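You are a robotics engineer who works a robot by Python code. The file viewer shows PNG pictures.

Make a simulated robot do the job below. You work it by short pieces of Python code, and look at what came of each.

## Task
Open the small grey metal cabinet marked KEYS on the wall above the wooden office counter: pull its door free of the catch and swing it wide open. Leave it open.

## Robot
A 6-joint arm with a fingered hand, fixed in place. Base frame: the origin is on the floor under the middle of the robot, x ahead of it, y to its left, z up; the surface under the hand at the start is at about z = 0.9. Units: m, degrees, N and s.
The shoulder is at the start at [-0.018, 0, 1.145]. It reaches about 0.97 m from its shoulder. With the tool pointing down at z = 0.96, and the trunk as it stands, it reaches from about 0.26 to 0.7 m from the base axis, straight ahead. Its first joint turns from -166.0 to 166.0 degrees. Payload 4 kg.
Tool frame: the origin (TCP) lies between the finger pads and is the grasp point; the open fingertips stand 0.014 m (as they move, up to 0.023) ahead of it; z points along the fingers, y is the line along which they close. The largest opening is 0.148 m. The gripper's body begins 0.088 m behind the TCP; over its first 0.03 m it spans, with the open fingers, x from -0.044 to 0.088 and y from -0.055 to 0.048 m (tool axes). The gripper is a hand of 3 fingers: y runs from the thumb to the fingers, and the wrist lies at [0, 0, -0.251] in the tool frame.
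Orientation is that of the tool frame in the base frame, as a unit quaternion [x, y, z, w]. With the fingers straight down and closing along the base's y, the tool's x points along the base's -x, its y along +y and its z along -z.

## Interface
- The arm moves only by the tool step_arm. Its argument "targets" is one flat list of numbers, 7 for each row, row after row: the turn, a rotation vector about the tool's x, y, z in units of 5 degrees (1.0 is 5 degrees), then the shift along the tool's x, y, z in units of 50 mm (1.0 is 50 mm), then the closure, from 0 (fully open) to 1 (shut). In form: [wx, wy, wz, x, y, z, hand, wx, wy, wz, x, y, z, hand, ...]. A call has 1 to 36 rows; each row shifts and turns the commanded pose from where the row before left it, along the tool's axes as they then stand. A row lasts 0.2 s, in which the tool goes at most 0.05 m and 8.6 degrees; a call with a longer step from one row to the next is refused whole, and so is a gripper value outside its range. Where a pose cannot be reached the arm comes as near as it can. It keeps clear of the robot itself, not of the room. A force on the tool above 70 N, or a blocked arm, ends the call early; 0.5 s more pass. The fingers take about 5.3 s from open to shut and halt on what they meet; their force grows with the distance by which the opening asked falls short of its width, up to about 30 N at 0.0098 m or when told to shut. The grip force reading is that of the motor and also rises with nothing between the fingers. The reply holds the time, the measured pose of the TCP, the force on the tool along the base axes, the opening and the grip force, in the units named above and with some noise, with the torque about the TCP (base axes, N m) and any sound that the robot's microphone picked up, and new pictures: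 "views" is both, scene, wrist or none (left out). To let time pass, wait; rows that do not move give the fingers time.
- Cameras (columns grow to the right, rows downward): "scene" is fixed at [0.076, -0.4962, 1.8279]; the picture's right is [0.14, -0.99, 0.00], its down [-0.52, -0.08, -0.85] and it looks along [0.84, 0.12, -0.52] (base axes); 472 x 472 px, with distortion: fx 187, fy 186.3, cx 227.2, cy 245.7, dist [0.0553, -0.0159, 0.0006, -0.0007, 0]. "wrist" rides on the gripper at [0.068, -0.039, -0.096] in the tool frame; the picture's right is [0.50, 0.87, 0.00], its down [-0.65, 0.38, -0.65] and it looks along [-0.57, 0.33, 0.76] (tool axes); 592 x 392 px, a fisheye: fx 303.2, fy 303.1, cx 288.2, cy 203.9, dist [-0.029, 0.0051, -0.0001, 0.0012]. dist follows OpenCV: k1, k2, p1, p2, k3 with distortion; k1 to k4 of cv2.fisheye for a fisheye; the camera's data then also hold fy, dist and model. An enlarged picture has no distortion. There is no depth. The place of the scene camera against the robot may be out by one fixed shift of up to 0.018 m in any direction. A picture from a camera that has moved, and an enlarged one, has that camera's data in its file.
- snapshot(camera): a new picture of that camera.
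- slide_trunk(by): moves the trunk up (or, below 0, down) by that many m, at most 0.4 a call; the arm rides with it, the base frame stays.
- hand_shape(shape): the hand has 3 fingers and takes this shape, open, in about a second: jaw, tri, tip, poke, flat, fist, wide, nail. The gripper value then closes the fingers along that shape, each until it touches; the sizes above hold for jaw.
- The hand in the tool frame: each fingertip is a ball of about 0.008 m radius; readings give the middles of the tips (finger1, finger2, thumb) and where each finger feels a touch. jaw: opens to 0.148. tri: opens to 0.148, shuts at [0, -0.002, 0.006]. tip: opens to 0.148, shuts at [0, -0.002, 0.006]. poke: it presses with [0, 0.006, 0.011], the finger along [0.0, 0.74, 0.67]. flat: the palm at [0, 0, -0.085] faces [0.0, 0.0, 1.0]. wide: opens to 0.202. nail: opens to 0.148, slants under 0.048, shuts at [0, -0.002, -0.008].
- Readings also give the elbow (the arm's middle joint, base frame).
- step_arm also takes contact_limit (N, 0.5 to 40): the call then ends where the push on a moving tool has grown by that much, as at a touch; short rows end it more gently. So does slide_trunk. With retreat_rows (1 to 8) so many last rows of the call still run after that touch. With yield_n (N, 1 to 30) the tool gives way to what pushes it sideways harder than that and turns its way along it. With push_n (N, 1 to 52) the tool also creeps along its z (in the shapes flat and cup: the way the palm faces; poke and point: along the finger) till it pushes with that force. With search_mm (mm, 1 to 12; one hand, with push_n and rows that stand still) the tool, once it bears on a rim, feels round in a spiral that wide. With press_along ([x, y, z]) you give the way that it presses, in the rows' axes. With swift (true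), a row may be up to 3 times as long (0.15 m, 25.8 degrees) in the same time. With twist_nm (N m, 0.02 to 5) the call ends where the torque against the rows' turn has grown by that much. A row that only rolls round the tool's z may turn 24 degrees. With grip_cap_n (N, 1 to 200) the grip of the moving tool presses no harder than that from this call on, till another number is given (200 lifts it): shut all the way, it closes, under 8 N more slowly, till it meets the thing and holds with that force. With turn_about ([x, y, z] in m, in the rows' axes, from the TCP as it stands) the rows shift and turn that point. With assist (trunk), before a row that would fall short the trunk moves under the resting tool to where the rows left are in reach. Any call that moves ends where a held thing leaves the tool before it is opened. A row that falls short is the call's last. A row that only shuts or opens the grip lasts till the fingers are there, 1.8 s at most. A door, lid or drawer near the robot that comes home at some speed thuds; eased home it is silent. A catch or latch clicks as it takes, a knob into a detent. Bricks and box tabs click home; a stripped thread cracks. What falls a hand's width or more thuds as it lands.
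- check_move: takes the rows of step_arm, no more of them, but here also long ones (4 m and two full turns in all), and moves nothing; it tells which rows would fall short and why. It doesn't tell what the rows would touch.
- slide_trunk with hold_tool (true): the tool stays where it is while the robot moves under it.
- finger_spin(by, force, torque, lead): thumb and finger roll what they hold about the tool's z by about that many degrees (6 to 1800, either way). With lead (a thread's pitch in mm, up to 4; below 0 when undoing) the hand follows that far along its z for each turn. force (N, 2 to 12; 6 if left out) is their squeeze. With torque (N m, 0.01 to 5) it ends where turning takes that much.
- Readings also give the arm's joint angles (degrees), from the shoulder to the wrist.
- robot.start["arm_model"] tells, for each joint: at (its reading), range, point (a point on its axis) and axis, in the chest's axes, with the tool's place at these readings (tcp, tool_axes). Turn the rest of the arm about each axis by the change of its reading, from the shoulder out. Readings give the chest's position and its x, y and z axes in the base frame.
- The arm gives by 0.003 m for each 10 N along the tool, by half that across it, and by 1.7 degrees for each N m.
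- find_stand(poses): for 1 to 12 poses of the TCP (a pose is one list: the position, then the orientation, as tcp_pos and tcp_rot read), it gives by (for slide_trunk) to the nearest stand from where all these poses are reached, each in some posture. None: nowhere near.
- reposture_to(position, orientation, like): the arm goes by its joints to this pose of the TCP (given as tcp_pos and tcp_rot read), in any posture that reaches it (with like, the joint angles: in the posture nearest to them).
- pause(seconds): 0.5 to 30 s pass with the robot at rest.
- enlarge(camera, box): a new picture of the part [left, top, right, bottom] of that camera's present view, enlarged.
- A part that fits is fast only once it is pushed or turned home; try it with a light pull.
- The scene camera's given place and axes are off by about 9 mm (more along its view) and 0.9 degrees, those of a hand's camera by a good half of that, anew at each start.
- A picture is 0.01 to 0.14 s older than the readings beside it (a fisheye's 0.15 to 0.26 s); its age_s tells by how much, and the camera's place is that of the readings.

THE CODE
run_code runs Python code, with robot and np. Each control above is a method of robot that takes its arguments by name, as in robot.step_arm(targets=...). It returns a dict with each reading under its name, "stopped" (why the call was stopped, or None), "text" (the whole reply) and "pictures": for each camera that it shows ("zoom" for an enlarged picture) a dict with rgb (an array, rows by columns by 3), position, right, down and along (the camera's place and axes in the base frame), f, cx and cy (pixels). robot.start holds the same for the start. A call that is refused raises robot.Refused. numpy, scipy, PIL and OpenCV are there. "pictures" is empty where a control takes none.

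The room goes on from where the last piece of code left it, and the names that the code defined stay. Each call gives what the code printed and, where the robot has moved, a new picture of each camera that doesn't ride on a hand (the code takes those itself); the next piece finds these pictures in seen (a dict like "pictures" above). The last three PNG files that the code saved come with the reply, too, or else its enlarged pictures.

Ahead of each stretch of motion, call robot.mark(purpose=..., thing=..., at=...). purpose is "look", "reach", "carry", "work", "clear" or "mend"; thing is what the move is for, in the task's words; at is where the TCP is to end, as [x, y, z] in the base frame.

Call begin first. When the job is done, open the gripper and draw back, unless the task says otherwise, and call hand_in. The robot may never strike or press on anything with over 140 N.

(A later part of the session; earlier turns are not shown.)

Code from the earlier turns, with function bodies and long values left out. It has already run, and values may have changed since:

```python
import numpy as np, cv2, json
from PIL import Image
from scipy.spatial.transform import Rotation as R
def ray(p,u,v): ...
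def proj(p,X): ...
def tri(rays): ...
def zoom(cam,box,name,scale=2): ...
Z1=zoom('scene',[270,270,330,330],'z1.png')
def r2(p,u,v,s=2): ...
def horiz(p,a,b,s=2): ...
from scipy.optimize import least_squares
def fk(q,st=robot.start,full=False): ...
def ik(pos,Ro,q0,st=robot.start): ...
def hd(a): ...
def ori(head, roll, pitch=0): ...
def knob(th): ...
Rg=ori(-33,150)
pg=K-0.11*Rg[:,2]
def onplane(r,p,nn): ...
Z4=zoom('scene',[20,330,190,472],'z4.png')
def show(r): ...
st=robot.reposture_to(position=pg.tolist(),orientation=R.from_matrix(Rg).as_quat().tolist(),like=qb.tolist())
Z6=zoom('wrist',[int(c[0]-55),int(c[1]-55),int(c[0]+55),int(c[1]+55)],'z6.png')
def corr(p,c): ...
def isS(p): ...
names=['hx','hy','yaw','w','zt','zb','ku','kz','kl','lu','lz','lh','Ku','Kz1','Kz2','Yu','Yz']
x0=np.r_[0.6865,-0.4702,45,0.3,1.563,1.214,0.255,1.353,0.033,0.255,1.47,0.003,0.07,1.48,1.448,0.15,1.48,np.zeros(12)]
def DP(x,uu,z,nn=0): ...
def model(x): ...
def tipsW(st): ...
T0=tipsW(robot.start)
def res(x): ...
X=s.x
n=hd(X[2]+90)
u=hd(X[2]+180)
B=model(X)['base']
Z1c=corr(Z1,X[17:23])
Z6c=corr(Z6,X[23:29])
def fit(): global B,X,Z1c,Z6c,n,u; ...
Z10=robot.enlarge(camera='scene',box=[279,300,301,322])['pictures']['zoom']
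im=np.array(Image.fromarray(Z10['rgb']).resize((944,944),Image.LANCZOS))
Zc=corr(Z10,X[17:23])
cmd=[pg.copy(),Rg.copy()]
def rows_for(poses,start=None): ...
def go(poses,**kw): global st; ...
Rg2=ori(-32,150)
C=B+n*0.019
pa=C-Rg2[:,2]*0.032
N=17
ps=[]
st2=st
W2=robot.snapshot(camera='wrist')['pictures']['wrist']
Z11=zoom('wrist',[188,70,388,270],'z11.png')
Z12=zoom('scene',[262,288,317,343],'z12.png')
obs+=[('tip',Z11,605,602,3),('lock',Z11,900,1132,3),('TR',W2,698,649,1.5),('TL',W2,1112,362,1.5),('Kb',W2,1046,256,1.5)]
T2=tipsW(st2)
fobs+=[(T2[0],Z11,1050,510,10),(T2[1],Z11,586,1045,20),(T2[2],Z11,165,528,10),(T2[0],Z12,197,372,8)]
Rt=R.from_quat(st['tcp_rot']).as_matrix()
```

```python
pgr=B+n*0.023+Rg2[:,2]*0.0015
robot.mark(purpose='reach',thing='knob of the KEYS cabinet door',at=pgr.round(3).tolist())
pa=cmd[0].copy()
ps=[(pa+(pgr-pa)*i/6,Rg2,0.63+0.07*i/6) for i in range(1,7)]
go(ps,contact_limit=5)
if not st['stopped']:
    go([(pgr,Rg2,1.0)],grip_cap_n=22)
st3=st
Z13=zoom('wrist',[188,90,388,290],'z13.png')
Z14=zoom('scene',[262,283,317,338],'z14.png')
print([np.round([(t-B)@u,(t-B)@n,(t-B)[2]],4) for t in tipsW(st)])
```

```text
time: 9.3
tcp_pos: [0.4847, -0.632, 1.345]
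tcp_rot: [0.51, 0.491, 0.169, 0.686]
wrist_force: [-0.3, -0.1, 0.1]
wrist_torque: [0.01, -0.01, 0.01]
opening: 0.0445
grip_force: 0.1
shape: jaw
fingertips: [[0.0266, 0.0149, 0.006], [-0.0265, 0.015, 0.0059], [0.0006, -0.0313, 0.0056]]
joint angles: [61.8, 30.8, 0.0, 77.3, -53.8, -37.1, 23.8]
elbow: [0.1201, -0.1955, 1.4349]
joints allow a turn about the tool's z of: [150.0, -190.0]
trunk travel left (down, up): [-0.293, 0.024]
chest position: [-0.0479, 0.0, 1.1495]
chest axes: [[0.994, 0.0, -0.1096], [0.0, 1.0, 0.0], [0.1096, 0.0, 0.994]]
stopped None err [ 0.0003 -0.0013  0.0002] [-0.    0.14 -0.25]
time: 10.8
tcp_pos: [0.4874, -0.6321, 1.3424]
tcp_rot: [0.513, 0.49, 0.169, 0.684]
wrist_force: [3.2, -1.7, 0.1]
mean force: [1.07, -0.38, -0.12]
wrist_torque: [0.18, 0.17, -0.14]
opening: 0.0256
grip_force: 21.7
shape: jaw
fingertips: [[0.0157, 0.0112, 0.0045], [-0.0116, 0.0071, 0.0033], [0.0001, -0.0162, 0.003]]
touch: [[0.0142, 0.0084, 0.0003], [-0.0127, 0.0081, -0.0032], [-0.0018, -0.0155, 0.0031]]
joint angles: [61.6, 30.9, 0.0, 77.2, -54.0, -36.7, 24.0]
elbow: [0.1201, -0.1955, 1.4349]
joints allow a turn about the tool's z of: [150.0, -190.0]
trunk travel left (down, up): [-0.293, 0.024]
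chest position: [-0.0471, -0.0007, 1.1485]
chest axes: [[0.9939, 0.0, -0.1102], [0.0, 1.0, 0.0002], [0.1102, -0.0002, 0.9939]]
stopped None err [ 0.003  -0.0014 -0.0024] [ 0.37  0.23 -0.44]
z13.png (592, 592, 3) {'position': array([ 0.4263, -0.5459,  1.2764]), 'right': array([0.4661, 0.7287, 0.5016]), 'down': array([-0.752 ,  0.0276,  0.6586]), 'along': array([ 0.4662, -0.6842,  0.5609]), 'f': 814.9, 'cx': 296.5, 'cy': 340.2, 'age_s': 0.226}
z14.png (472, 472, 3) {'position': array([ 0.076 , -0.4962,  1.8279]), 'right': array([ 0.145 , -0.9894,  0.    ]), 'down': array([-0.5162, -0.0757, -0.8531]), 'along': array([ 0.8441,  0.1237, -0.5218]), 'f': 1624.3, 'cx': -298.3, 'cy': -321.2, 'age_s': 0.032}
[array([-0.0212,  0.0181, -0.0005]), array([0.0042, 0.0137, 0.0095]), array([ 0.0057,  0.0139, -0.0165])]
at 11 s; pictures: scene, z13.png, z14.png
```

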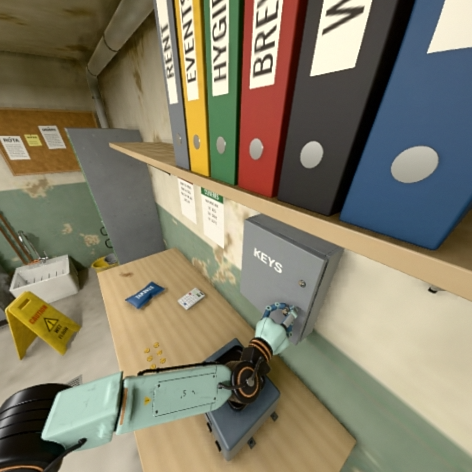

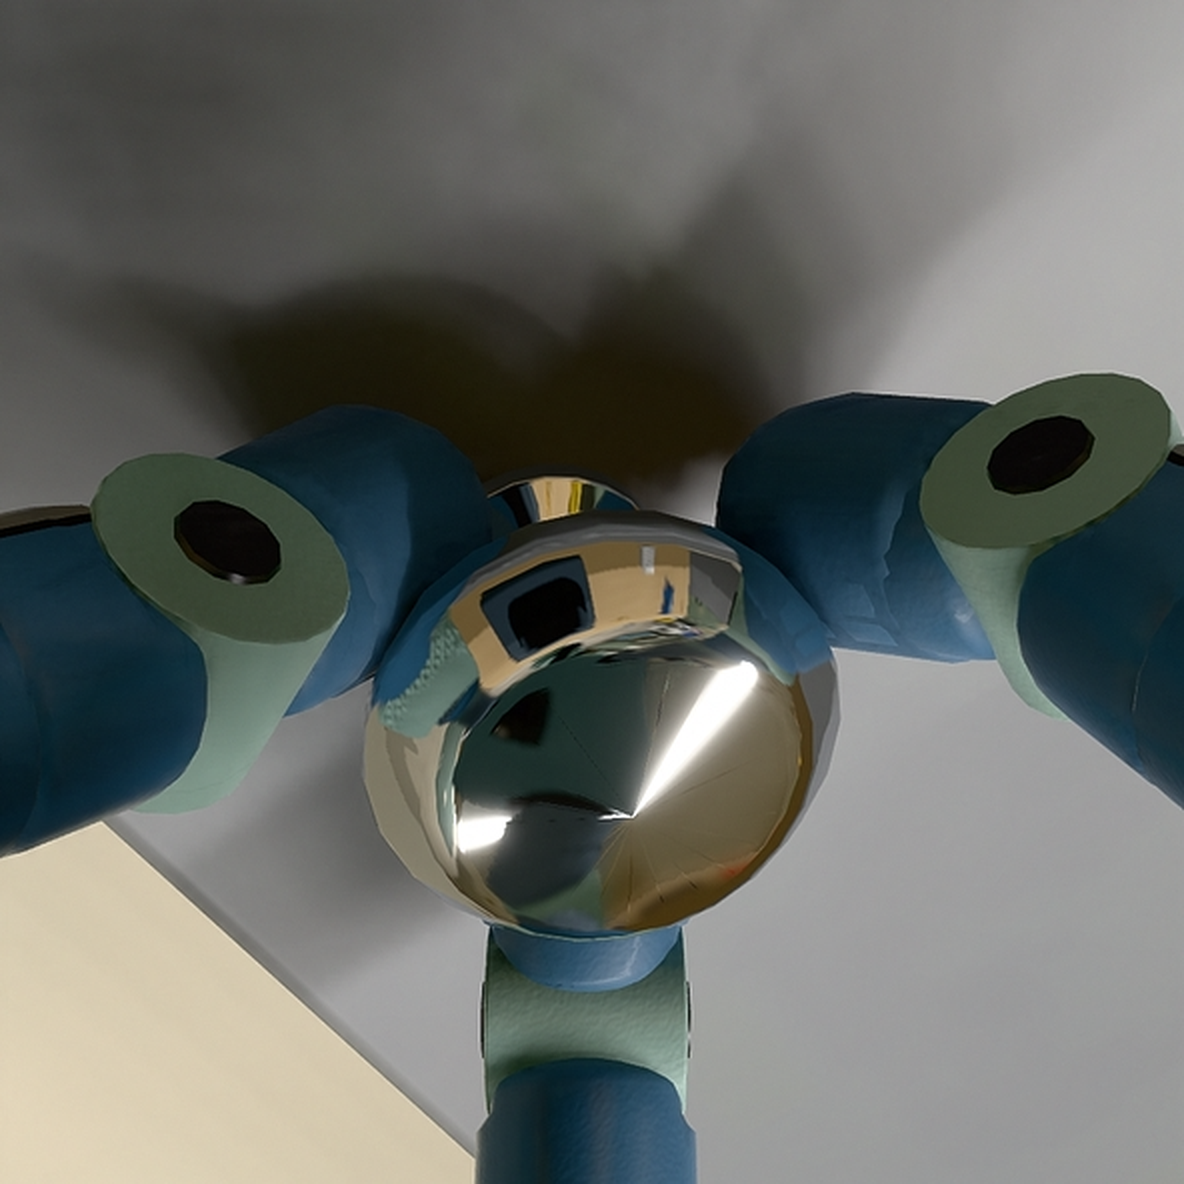

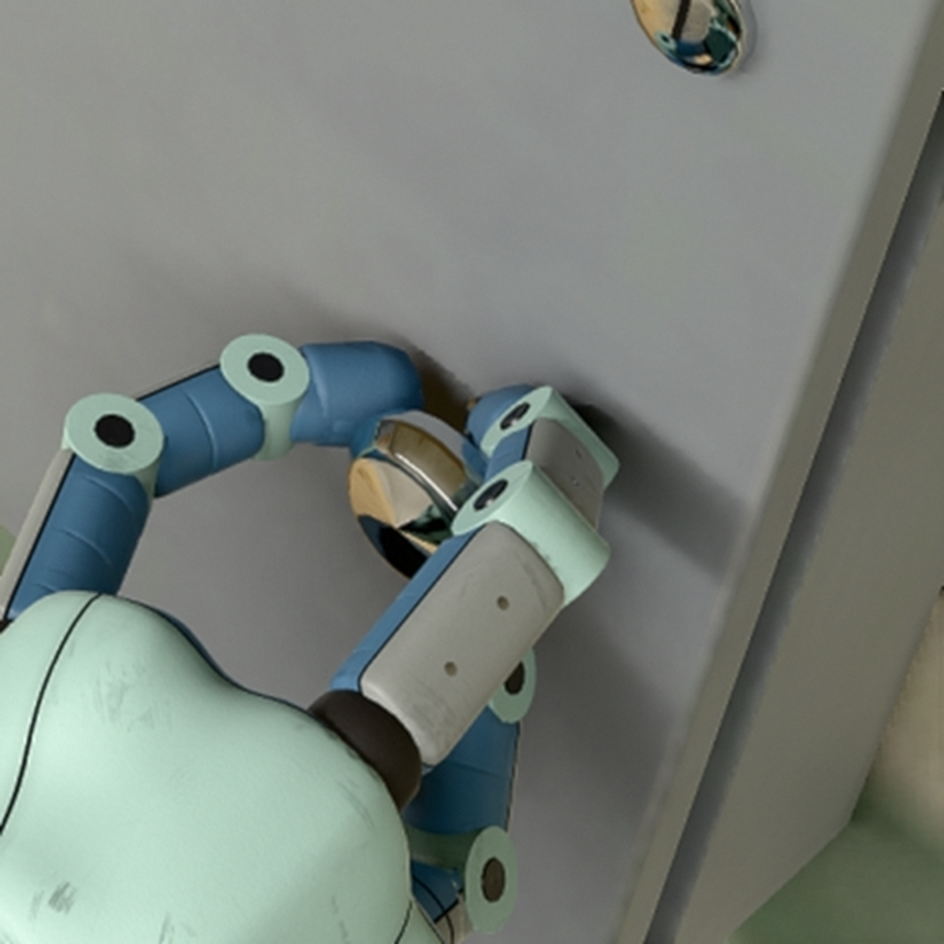

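```python
Hh=DP(X,0.0,X[7],-0.006)
PIV=np.array([0,0,0.001])
def pose_at(th,off,Hh=Hh,P0=None):
    P0=pgr+Rg2@PIV if P0 is None else P0
    Rm=ori(X[2]-90-th+off,150)
    return Hh+R.from_euler('z',-th,degrees=True).apply(P0-Hh)-Rm@PIV,Rm
off0=-32-(X[2]-90)
for th in (80,90,95,100,105,110):
    for off in (15,20,25,30,35,40,45):
        q,e=ik(*pose_at(th,off),[2,30,0,73,92,-95,-100])
        if e<0.01 and q[5]>-114: print(th,off,q.round(0))
ths=[0.5,1.2,2,3,4.2,5.6,7.2,9,11,13.3,15.8,18.4,21,23.6,26,28,29.3,30]
ps=[(*pose_at(t,off0),1.0) for t in ths]
print(robot.check_move(targets=rows_for(ps))['text'])
robot.mark(purpose='work',thing='door of the KEYS cabinet',at=ps[-1][0].round(3).tolist())
go(ps);st4=st
W4=robot.snapshot(camera='wrist')['pictures']['wrist']
Image.fromarray(W4['rgb']).resize((1184,784),Image.LANCZOS).save('w4.png')
Z15=zoom('scene',[215,200,365,350],'z15.png')
```

```text
80 15 [   7.   31.    0.   72.   95. -102. -101.]
80 20 [  7.  27.   0.  78.  94. -97. -98.]
80 25 [  6.  24.   0.  84.  92. -93. -96.]
80 30 [  6.  21.   0.  89.  90. -88. -94.]
80 35 [  6.  18.   0.  94.  87. -84. -92.]
80 40 [  7.  14.   0.  99.  85. -79. -90.]
80 45 [  8.  12.   0. 103.  81. -74. -87.]
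90 20 [   4.   41.    0.   54.   95. -110. -108.]
90 25 [   4.   36.    0.   62.   95. -105. -105.]
90 30 [   3.   32.    0.   69.   94. -101. -102.]
90 35 [  3.  29.   0.  76.  93. -96. -99.]
90 40 [  3.  25.   0.  82.  91. -92. -97.]
90 45 [  3.  22.   0.  87.  89. -87. -95.]
95 25 [   3.   45.    0.   47.   93. -111. -112.]
95 30 [   2.   40.    0.   56.   94. -107. -108.]
95 35 [   2.   35.    0.   64.   94. -102. -104.]
95 40 [   1.   31.    0.   71.   93.  -98. -101.]
95 45 [  1.  28.   0.  77.  91. -93. -99.]
100 30 [   2.   50.    0.   35.   91. -113. -118.]
100 35 [   1.   44.    0.   48.   93. -108. -111.]
100 40 [   1.   39.    0.   57.   93. -104. -107.]
100 45 [   0.   35.    0.   65.   93.  -99. -104.]
105 40 [   0.   50.    0.   36.   91. -109. -117.]
105 45 [  -0.   44.    0.   48.   92. -105. -111.]
every row is in reach
fingertips at the last pose, as now bent (base frame): [[0.45, -0.507, 1.347], [0.426, -0.517, 1.357], [0.425, -0.517, 1.331]]
time: 14.9
tcp_pos: [0.4301, -0.5121, 1.3425]
tcp_rot: [0.624, 0.34, -0.016, 0.703]
wrist_force: [-1.8, -1.5, 0.6]
wrist_torque: [0.33, -0.1, -0.43]
opening: 0.025
grip_force: 21.9
shape: jaw
fingertips: [[0.0163, 0.0067, 0.0042], [-0.011, 0.0071, 0.0025], [0.0001, -0.0162, 0.003]]
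touch: [[0.0158, 0.0071, 0.0004], [-0.0111, 0.0071, -0.0012], [-0.0022, -0.0165, 0.0037]]
joint angles: [43.0, 9.4, 0.0, 108.3, 35.6, -35.5, -55.3]
elbow: [0.0936, -0.0673, 1.4992]
joints allow a turn about the tool's z of: [220.0, -120.0]
trunk travel left (down, up): [-0.293, 0.024]
chest position: [-0.0475, -0.0009, 1.1501]
chest axes: [[0.994, 0.0001, -0.1096], [0.0, 1.0, 0.0007], [0.1096, -0.0007, 0.994]]
stopped None err [-0.0008 -0.0011 -0.0023] [ 0.59  0.18 -0.72]
z15.png (472, 472, 3) {'position': array([ 0.076 , -0.4962,  1.8279]), 'right': array([ 0.145 , -0.9894,  0.    ]), 'down': array([-0.5162, -0.0757, -0.8531]), 'along': array([ 0.8441,  0.1237, -0.5218]), 'f': 593.6, 'cx': 41.6, 'cy': 144.9, 'age_s': 0.057}
at 15 s; pictures: scene, w4.png, z15.png
```

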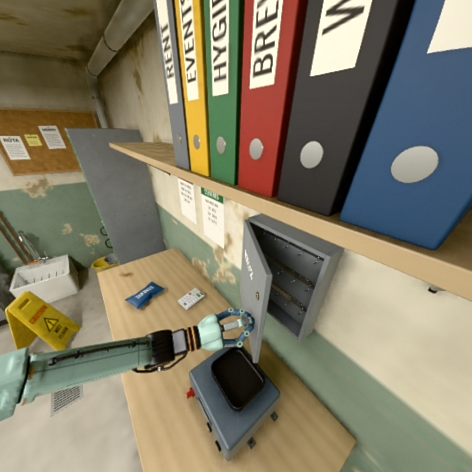

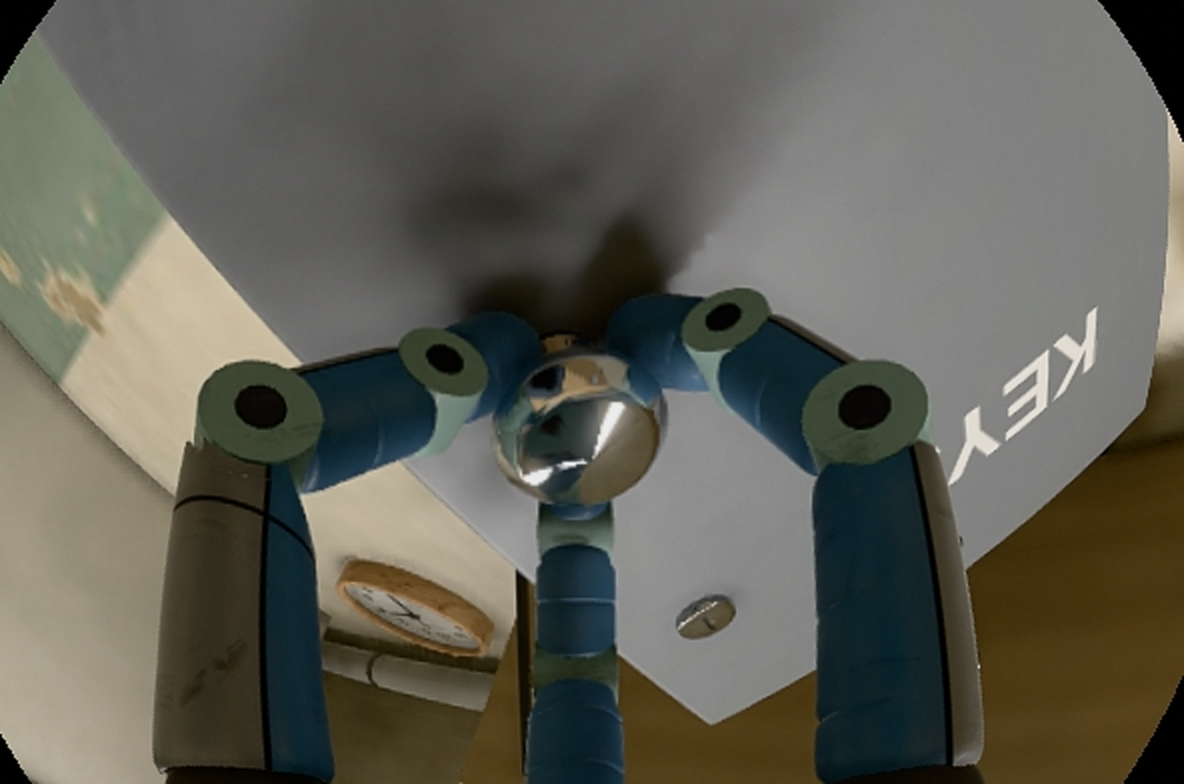

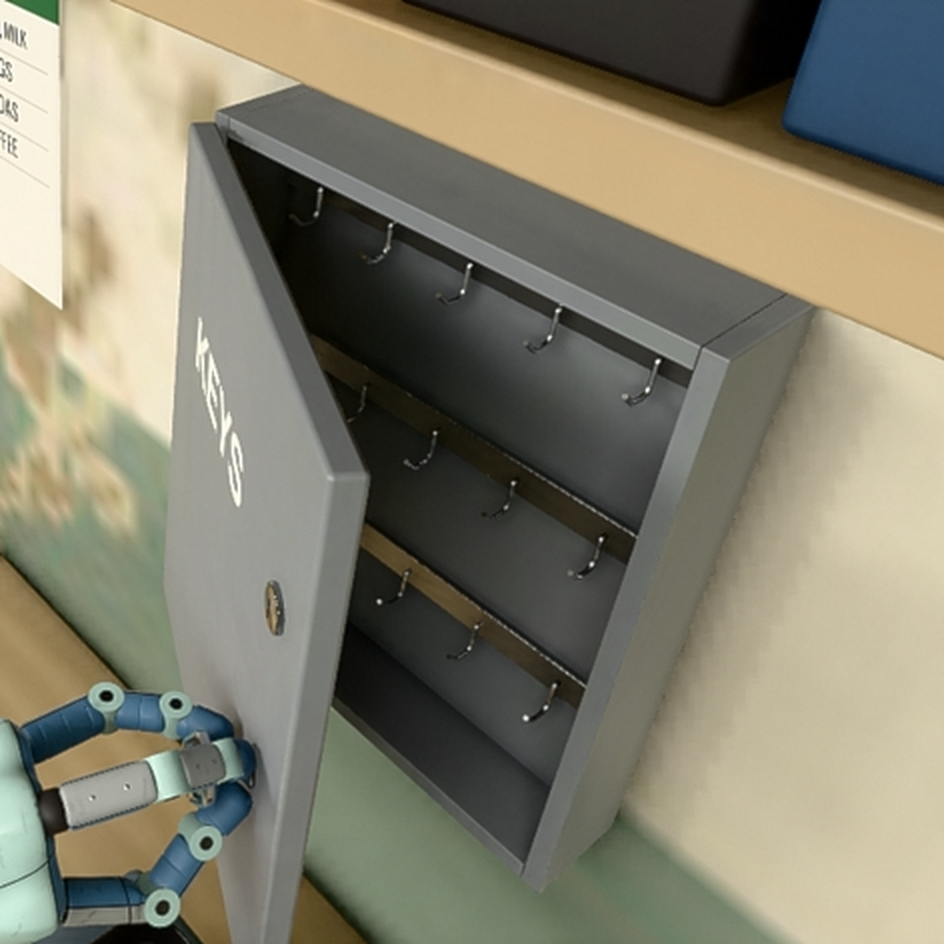

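```python
def rotm(th,hu,hn):
    Hc=DP(X,hu,0,hn);Rz=R.from_euler('z',-th,degrees=True)
    return {k:Hc+Rz.apply(v-Hc) for k,v in model(X).items()}
ob2=[(0,'TL',Z15,191,124,1.5),(0,'TR',Z15,330,476,2),(0,'BL',Z15,164,583,3),(0,'Kt',Z15,197,318,2),(0,'Kb',Z15,193,365,2),(0,'TR',W4,712,725,1.5),(0,'TL',W4,1146,405,1.5),(0,'Kb',W4,1098,308,1.5),(0,'tip',W4,591,459,3),(0,'lock',W4,711,623,2)]
def cc(p): return corr(p,X[17:23] if isS(p) else X[23:])
def res2(y): return np.concatenate([(proj(cc(p),rotm(y[2+i],y[0],y[1])[k])*2+.5-[a,b])/s for i,k,p,a,b,s in ob2])
s2=least_squares(res2,[0,0,30],x_scale='jac');print(s2.x,np.sqrt(np.diag(np.linalg.inv(s2.jac.T@s2.jac))),s2.fun.round(1))
m=rotm(s2.x[2],*s2.x[:2]);Rt=R.from_quat(st['tcp_rot']).as_matrix()
print('tip in tool',Rt.T@(m['tip']-st['tcp_pos']),'base',Rt.T@(m['base']-st['tcp_pos']))
Z16=zoom('scene',[235,207,265,237],'z16.png')
```

```text
[-5.77438002e-04 -9.33144539e-04  3.17110242e+01] [0.00082594 0.00056841 0.13125877] [-1.8 -1.  -0.1  0.4 -0.6  0.6  1.7 -1.9  2.1 -1.9  0.5 -0.8 -1.   3.7
 -1.3 -0.3  1.9  0.8 -0.6  0.4]
tip in tool [ 0.00185684  0.00345544 -0.01941719] base [-0.00510713 -0.00015621  0.01281146]
z16.png (472, 472, 3) {'position': array([ 0.076 , -0.4962,  1.8279]), 'right': array([ 0.145 , -0.9894,  0.    ]), 'down': array([-0.5162, -0.0757, -0.8531]), 'along': array([ 0.8441,  0.1237, -0.5218]), 'f': 2813.9, 'cx': -106.6, 'cy': 593.1, 'age_s': 0.057}
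at 15 s; pictures: z16.png
```

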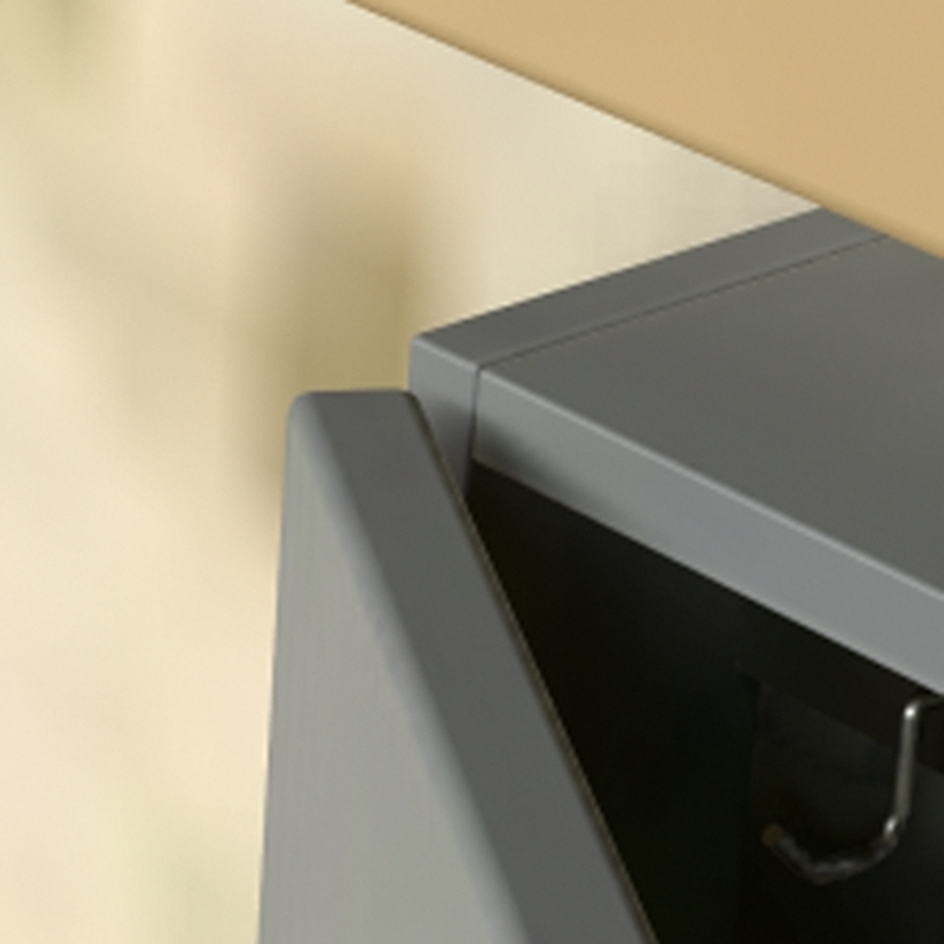

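```python
Hh=DP(X,-0.0003,X[7],-0.0007)
PIV=np.array([0,0,-0.005]);P0=B+n*0.0185
def offs(t): return 14.4+(37-14.4)*(max(t-31.7,0)/68.3)**1.4
def pose_at(th,off):
    Rm=ori(X[2]-90-th+off,150)
    return Hh+R.from_euler('z',-th,degrees=True).apply(P0-Hh)-Rm@PIV,Rm
print(pose_at(31.7,14.4)[0]-cmd[0])
ths=31.7+np.cumsum([1,2]+[3.0]*16+[1.6,0.7])
ps=[(*pose_at(t,offs(t)),1.0) for t in ths]
ck=robot.check_move(targets=rows_for(ps))['text'];print(ths[-1],ck)
if 'every row is in reach' in ck:
    robot.mark(purpose='work',thing='door of the KEYS cabinet',at=ps[-1][0].round(3).tolist())
    go(ps,grip_cap_n=8);st5=st
    W5=robot.snapshot(camera='wrist')['pictures']['wrist']
    Image.fromarray(W5['rgb']).resize((1184,784),Image.LANCZOS).save('w5.png')
    Z17=zoom('scene',[130,180,330,380],'z17.png')
```

```text
[-0.00093317 -0.00128416  0.        ]
85.0 every row is in reach
fingertips at the last pose, as now bent (base frame): [[0.511, -0.304, 1.343], [0.488, -0.298, 1.357], [0.487, -0.298, 1.331]]
time: 19.4
tcp_pos: [0.4947, -0.2954, 1.3423]
tcp_rot: [0.698, 0.125, -0.24, 0.663]
wrist_force: [-3.1, 0.7, -1.6]
wrist_torque: [0.13, -0.01, -0.16]
opening: 0.0247
grip_force: 8.0
shape: jaw
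fingertips: [[0.0188, 0.0087, 0.0058], [-0.0131, 0.0079, 0.0055], [0.0002, -0.0167, 0.0043]]
touch: [[0.0135, 0.0072, 0.0033], [-0.0124, 0.0098, -0.003], [-0.0017, -0.0171, 0.0061]]
joint angles: [5.2, 24.6, 0.0, 82.6, 92.6, -93.9, -96.5]
elbow: [0.2047, -0.0172, 1.4474]
joints allow a turn about the tool's z of: [260.0, -70.0]
trunk travel left (down, up): [-0.293, 0.024]
chest position: [-0.0473, -0.0001, 1.1495]
chest axes: [[0.9939, 0.0, -0.1099], [0.0, 1.0, 0.0], [0.1099, 0.0, 0.9939]]
stopped None err [ 0.0001  0.0006 -0.0025] [ 0.33 -0.   -0.44]
z17.png (472, 472, 3) {'position': array([ 0.076 , -0.4962,  1.8279]), 'right': array([ 0.145 , -0.9894,  0.    ]), 'down': array([-0.5162, -0.0757, -0.8531]), 'along': array([ 0.8441,  0.1237, -0.5218]), 'f': 447.8, 'cx': 229.2, 'cy': 156.8, 'age_s': 0.031}
at 19 s; pictures: scene, w5.png, z17.png
```

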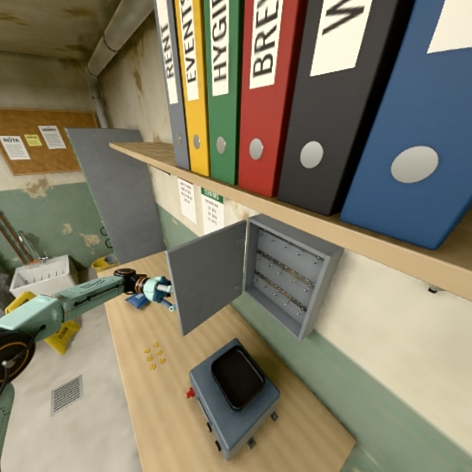

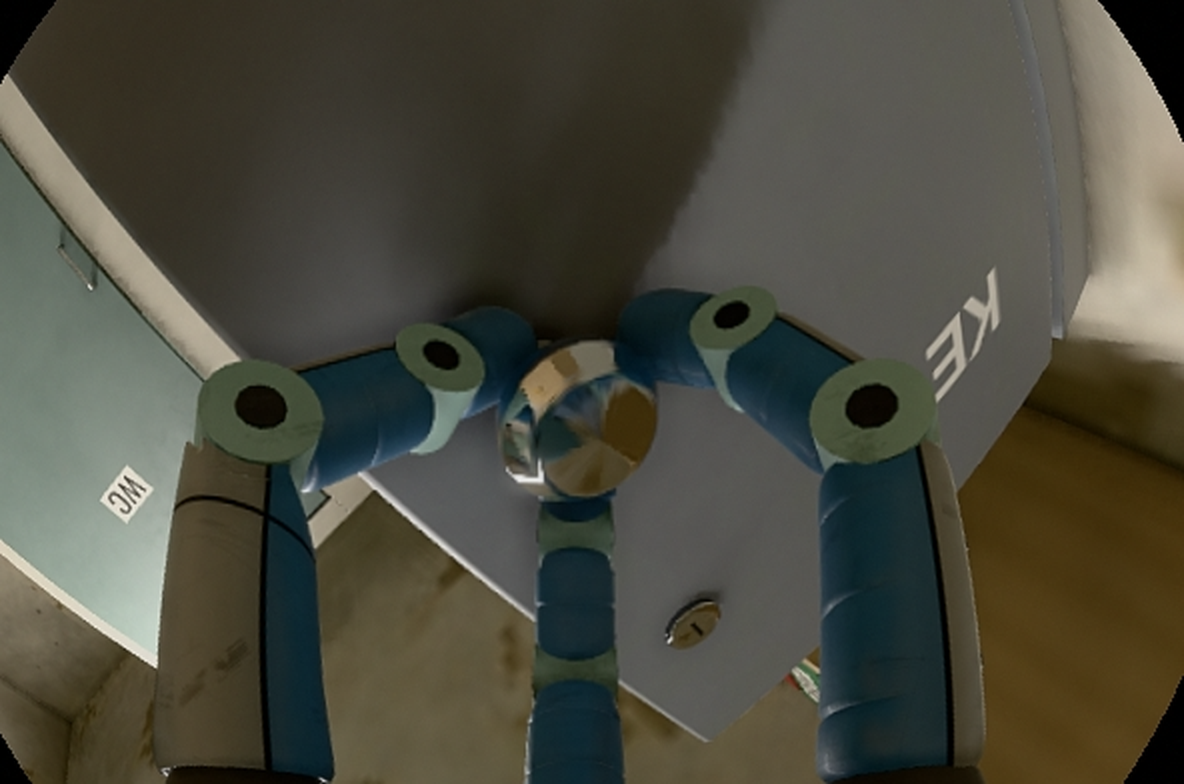

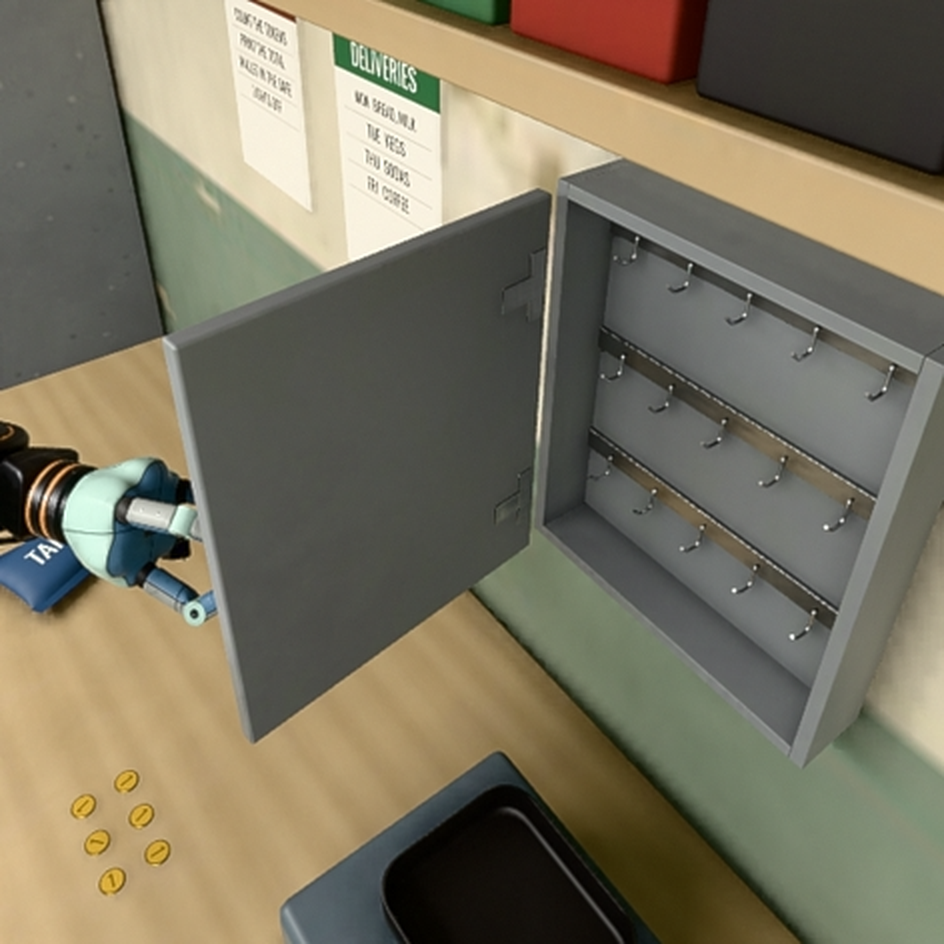

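```python
def door_angle(ob):
    s=least_squares(lambda y:np.concatenate([(proj(cc(p),rotm(y[0],-0.0003,-0.0007)[k])*2+.5-[a,b]) for k,p,a,b in ob]),[85.]);return s.x[0],s.fun.round(1)
print(door_angle([('TR',Z17,164,336),('TR',W5,708,742)]))
ths=np.linspace(85,101,9)[1:]
ps=[(*pose_at(t,offs(t)),1.0) for t in ths]
ck=robot.check_move(targets=rows_for(ps))['text'];print(ck)
if 'every row is in reach' in ck:
    robot.mark(purpose='work',thing='door of the KEYS cabinet',at=ps[-1][0].round(3).tolist())
    go(ps,contact_limit=7);st6=st
    W6=robot.snapshot(camera='wrist')['pictures']['wrist']
    Image.fromarray(W6['rgb']).resize((1184,784),Image.LANCZOS).save('w6.png')
    Z18=zoom('scene',[130,180,330,380],'z18.png')
```

```text
(np.float64(84.39914459642651), array([-0.7, -0. , -0.3, -0.2]))
every row is in reach
fingertips at the last pose, as now bent (base frame): [[0.567, -0.264, 1.344], [0.541, -0.255, 1.359], [0.54, -0.254, 1.33]]
time: 22.5
tcp_pos: [0.5508, -0.2517, 1.3427]
tcp_rot: [0.705, 0.07, -0.291, 0.643]
wrist_force: [0.1, -0.6, -2.1]
wrist_torque: [0.16, -0.08, -0.15]
opening: 0.0253
grip_force: 8.0
shape: jaw
fingertips: [[0.0165, 0.0089, 0.0061], [-0.0132, 0.0084, 0.0047], [0.0002, -0.0167, 0.0043]]
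touch: [[0.0127, 0.0079, 0.0031], [-0.0122, 0.0087, -0.0016], [-0.0027, -0.017, 0.0053]]
joint angles: [1.3, 41.0, 0.0, 53.4, 93.7, -107.0, -108.8]
elbow: [0.2829, -0.0084, 1.3699]
joints allow a turn about the tool's z of: [280.0, -60.0]
trunk travel left (down, up): [-0.293, 0.024]
chest position: [-0.0469, -0.0011, 1.1485]
chest axes: [[0.9939, 0.0, -0.1104], [0.0, 1.0, 0.0003], [0.1104, -0.0003, 0.9939]]
stopped None err [ 0.0014  0.0007 -0.0021] [ 0.21 -0.05 -0.47]
z18.png (472, 472, 3) {'position': array([ 0.076 , -0.4962,  1.8279]), 'right': array([ 0.145 , -0.9894,  0.    ]), 'down': array([-0.5162, -0.0757, -0.8531]), 'along': array([ 0.8441,  0.1237, -0.5218]), 'f': 447.8, 'cx': 229.2, 'cy': 156.8, 'age_s': 0.041}
at 23 s; pictures: scene, w6.png, z18.png
```

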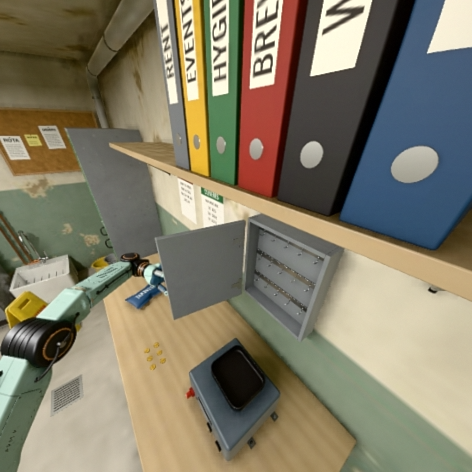

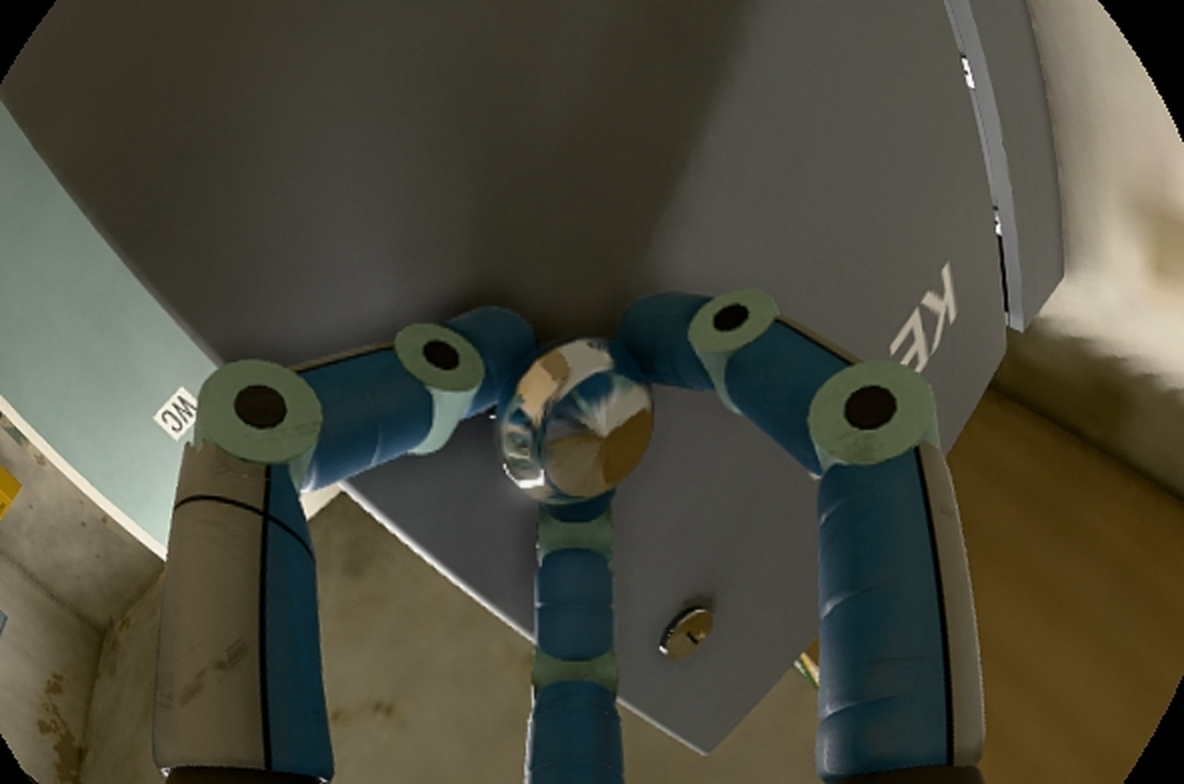

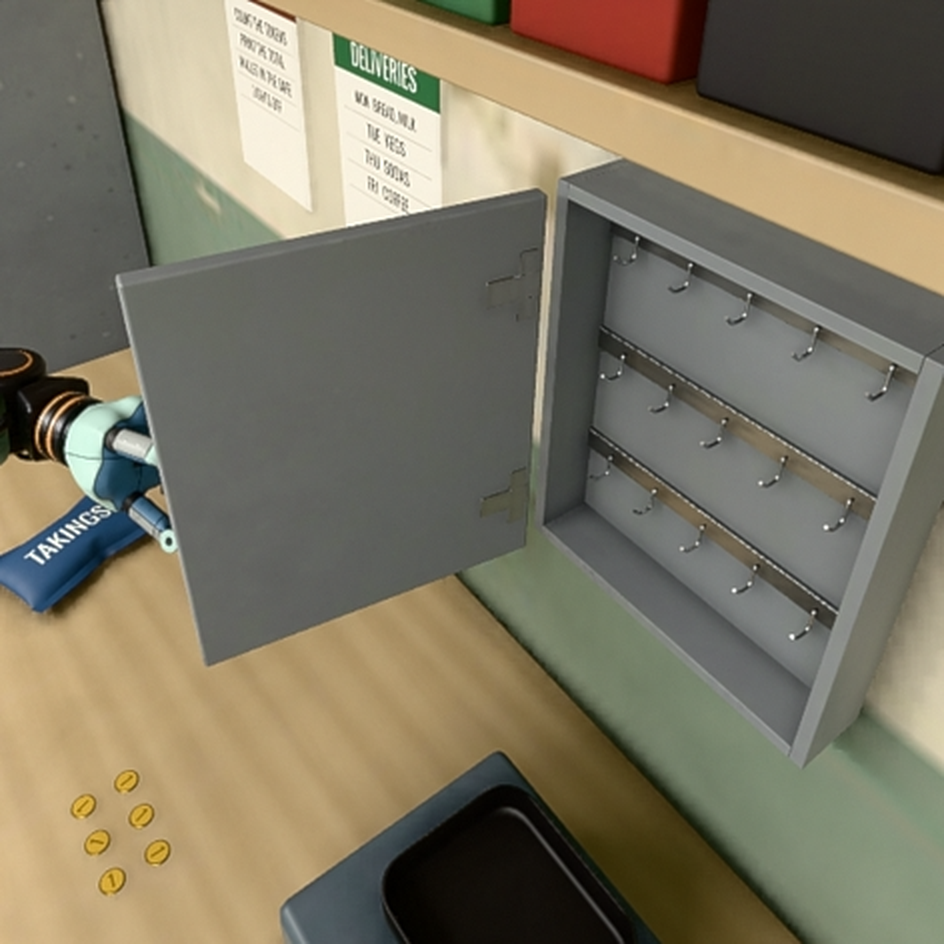

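```python
print(door_angle([('TR',Z18,117,275),('TR',W6,708,754)]))
p1,R1=cmd[0].copy(),cmd[1].copy();h1=X[2]-90-101+offs(101);z1=R1[:,2]
rel=[(p1-z1*0.007*i/7,R1,max(0.64,0.82-0.03*i)) for i in range(1,8)]
pA=rel[-1][0];pB=pA-z1*0.09;pC=pB+np.array([-0.06,0.06,0])
ret=[];N=17
for i in range(1,N+1):
    s_=i/N;e_=s_*s_*(3-2*s_)
    ret.append(((1-e_)**2*pA+2*e_*(1-e_)*pB+e_**2*pC,ori(h1+28*e_,150),0.64*(1-s_)))
q=np.array(st['joint angles'])
for pp,RR,g in ret:
    q,e=ik(pp,RR,q);print(pp.round(3),q.round(0),round(e,3))
ck=robot.check_move(targets=rows_for(rel+ret))['text'];print(ck)
if 'every row is in reach' in ck:
    robot.mark(purpose='clear',thing='knob of the KEYS cabinet door',at=pC.round(3).tolist())
    go(rel)
    if st['opening']>0.045 and not st['stopped']:
        go(ret)
    W7=robot.snapshot(camera='wrist')['pictures']['wrist']
    Image.fromarray(W7['rgb']).resize((1184,784),Image.LANCZOS).save('w7.png')
    Z19=zoom('scene',[130,180,330,380],'z19.png')
```

```text
(np.float64(100.0876555441206), array([ 1.5, -0. ,  1. , -0.7]))
[ 0.552 -0.244  1.345] [   1.   41.    0.   54.   93. -107. -109.] 0.0
[ 0.554 -0.239  1.345] [   0.   41.    0.   54.   93. -107. -108.] 0.0
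[ 0.556 -0.232  1.345] [  -1.   40.    0.   56.   93. -106. -108.] 0.0
[ 0.558 -0.222  1.345] [  -2.   39.    0.   57.   93. -106. -107.] 0.0
[ 0.56  -0.211  1.345] [  -3.   38.    0.   60.   93. -105. -106.] 0.0
[ 0.56  -0.199  1.345] [  -5.   36.    0.   62.   93. -104. -105.] 0.0
[ 0.56  -0.186  1.345] [  -6.   35.    0.   65.   93. -103. -103.] 0.0
[ 0.559 -0.173  1.345] [  -8.   33.    0.   69.   93. -103. -102.] 0.0
[ 0.556 -0.16   1.345] [  -9.   31.    0.   72.   93. -102. -100.] 0.0
[ 0.552 -0.148  1.345] [ -11.   29.    0.   76.   93. -101.  -99.] 0.0
[ 0.547 -0.137  1.345] [ -12.   27.    0.   80.   93. -100.  -97.] 0.0
[ 0.541 -0.126  1.345] [-13.  25.   0.  83.  92. -99. -96.] 0.0
[ 0.535 -0.118  1.345] [-15.  23.   0.  86.  92. -99. -95.] 0.0
[ 0.529 -0.11   1.345] [-16.  21.   0.  89.  92. -98. -94.] 0.0
[ 0.524 -0.105  1.345] [-17.  20.   0.  91.  92. -98. -93.] 0.0
[ 0.521 -0.101  1.345] [-17.  19.   0.  92.  92. -98. -93.] 0.0
[ 0.52  -0.1    1.345] [-17.  19.   0.  92.  92. -97. -92.] 0.0
every row is in reach
fingertips at the last pose, as now bent (base frame): [[0.54, -0.103, 1.344], [0.514, -0.106, 1.359], [0.512, -0.106, 1.33]]
time: 25.5
tcp_pos: [0.5519, -0.2457, 1.346]
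tcp_rot: [0.703, 0.072, -0.289, 0.645]
wrist_force: [0.3, 0.8, 0.3]
wrist_torque: [0.01, 0.0, -0.03]
opening: 0.053
grip_force: 0.1
shape: jaw
fingertips: [[0.0292, 0.0175, 0.0063], [-0.0304, 0.0165, 0.0061], [-0.0001, -0.0347, 0.0063]]
joint angles: [0.7, 41.3, 0.0, 52.8, 93.3, -107.3, -109.0]
elbow: [0.2835, -0.0007, 1.3677]
joints allow a turn about the tool's z of: [280.0, -60.0]
trunk travel left (down, up): [-0.293, 0.024]
chest position: [-0.0478, 0.0007, 1.1484]
chest axes: [[0.994, 0.0, -0.1096], [0.0, 1.0, 0.0], [0.1096, 0.0, 0.994]]
stopped None err [0.0003 0.0001 0.0012] [-0.01 -0.01 -0.08]
time: 29.1
tcp_pos: [0.5203, -0.0999, 1.3463]
tcp_rot: [0.666, 0.24, -0.124, 0.695]
wrist_force: [0.2, -1.0, 0.0]
wrist_torque: [0.01, -0.01, -0.04]
opening: 0.1477
grip_force: 0.1
shape: jaw
fingertips: [[0.0709, 0.0404, 0.0062], [-0.0712, 0.04, 0.0059], [-0.0003, -0.0816, 0.0056]]
joint angles: [-17.3, 18.8, 0.0, 92.2, 91.8, -97.6, -92.7]
elbow: [0.1692, 0.0481, 1.4695]
joints allow a turn about the tool's z of: [260.0, -80.0]
trunk travel left (down, up): [-0.293, 0.024]
chest position: [-0.0479, 0.0007, 1.1484]
chest axes: [[0.994, 0.0, -0.1095], [0.0, 1.0, 0.0], [0.1095, 0.0, 0.994]]
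stopped None err [0.0006 0.0004 0.0015] [ 0.17 -0.04 -0.09]
z19.png (472, 472, 3) {'position': array([ 0.076 , -0.4962,  1.8279]), 'right': array([ 0.145 , -0.9894,  0.    ]), 'down': array([-0.5162, -0.0757, -0.8531]), 'along': array([ 0.8441,  0.1237, -0.5218]), 'f': 447.8, 'cx': 229.2, 'cy': 156.8, 'age_s': 0.04}
at 29 s; pictures: scene, w7.png, z19.png
```

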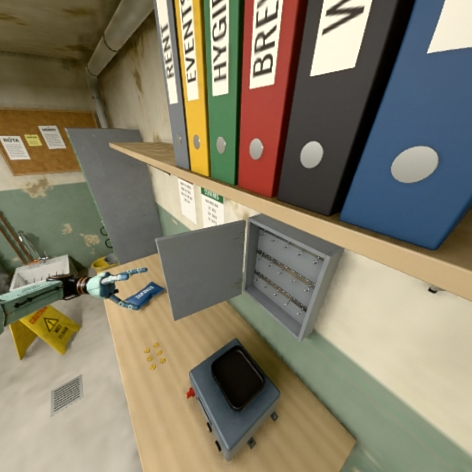

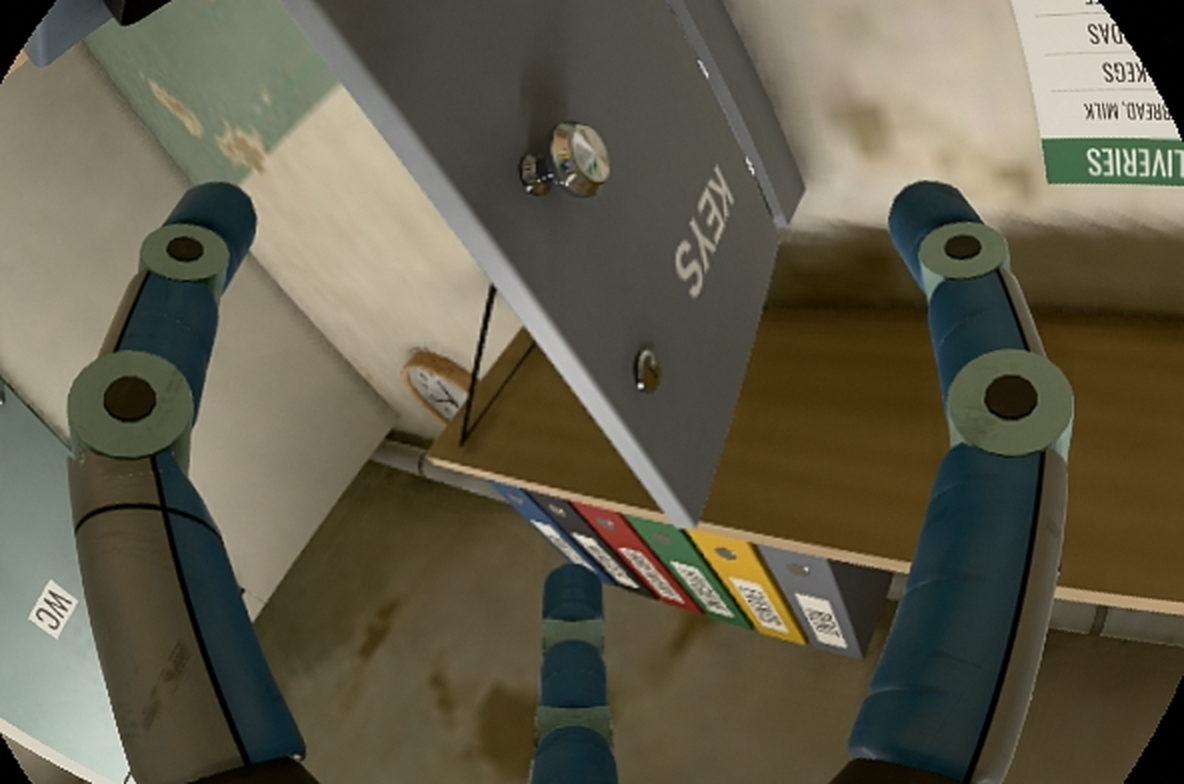

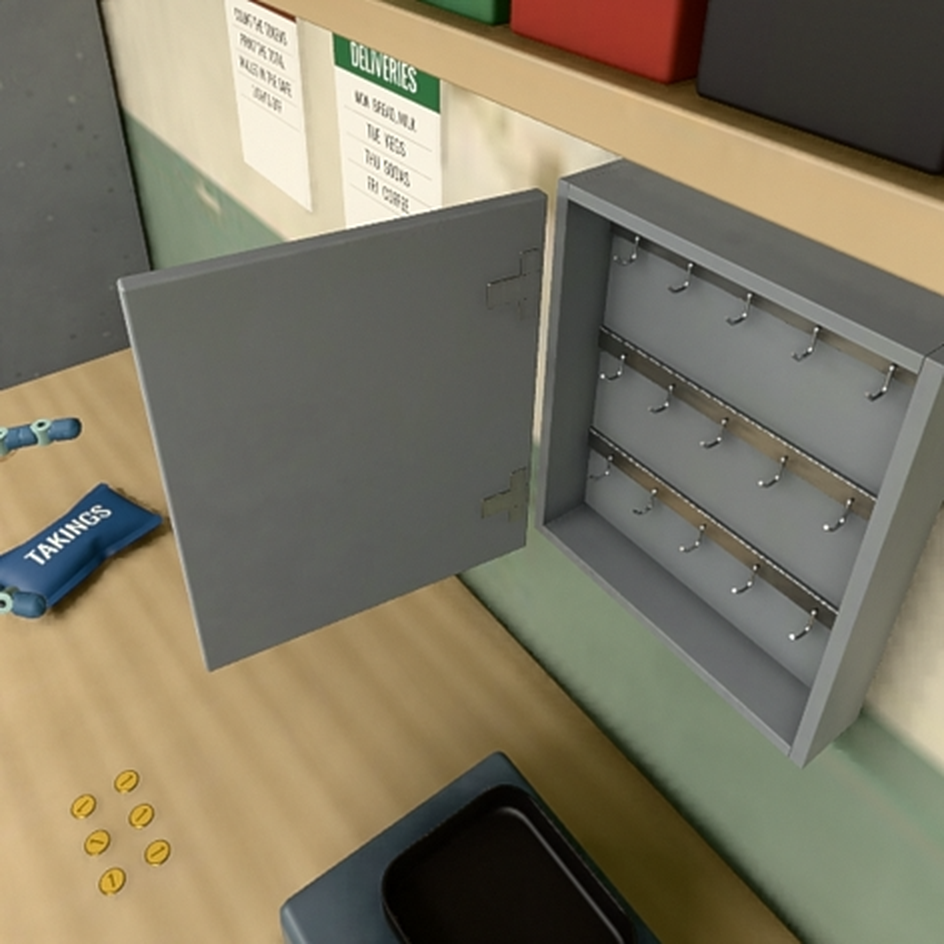

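```python
print(door_angle([('TR',Z19,118,279),('TR',W7,697,528)]))
robot.pause(seconds=1.5)
Z20=zoom('scene',[130,180,330,380],'z20.png')
g=lambda p:cv2.cvtColor(p['rgb'],cv2.COLOR_RGB2GRAY)
print(cv2.minMaxLoc(cv2.matchTemplate(g(Z20)[305:355,80:130],g(Z19)[315:345,90:120],cv2.TM_CCOEFF_NORMED)))
```

```text
(np.float64(98.92177997007346), array([ 2.2,  0.4,  0.8, -2.5]))
z20.png (472, 472, 3) {'position': array([ 0.076 , -0.4962,  1.8279]), 'right': array([ 0.145 , -0.9894,  0.    ]), 'down': array([-0.5162, -0.0757, -0.8531]), 'along': array([ 0.8441,  0.1237, -0.5218]), 'f': 447.8, 'cx': 229.2, 'cy': 156.8, 'age_s': 0.037}
(0.2336363047361374, 0.9994130730628967, (20, 20), (10, 10))
at 31 s; pictures: scene, z20.png
```

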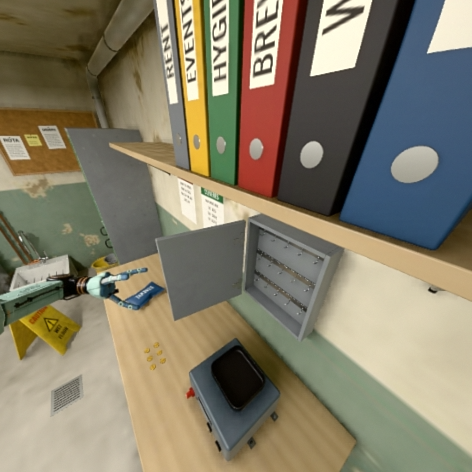

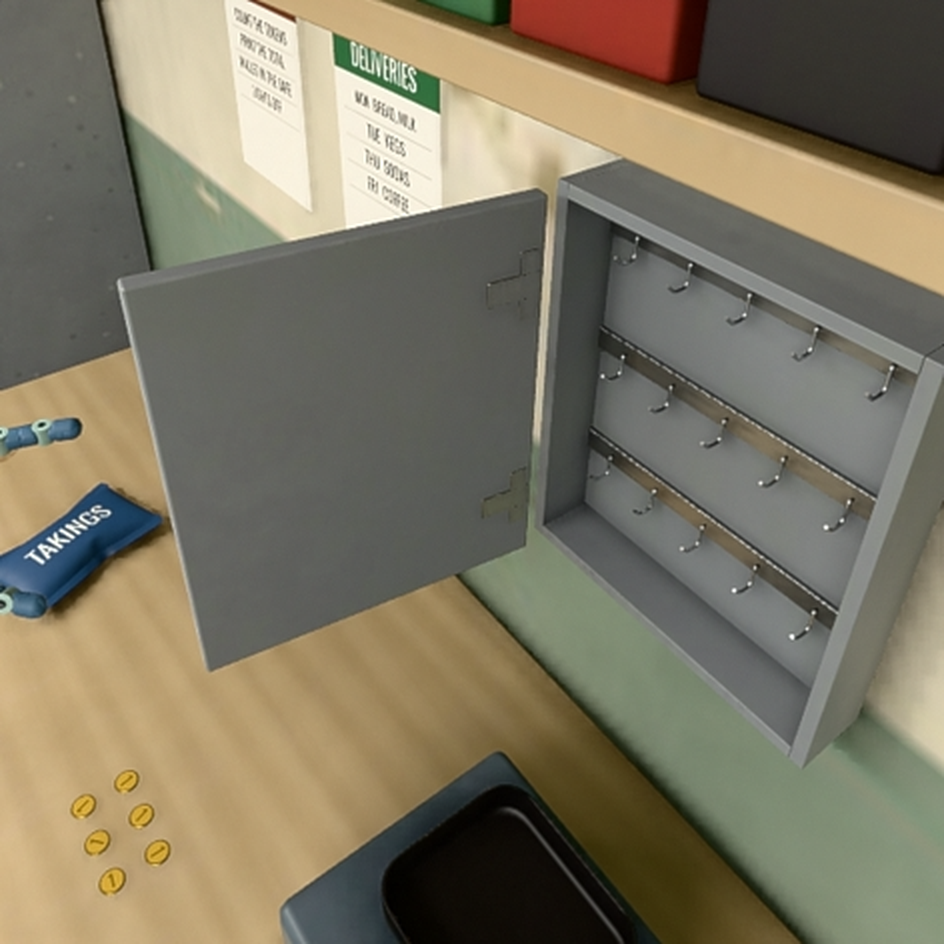

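Request:
hand_in()

```text
Handed in.
```

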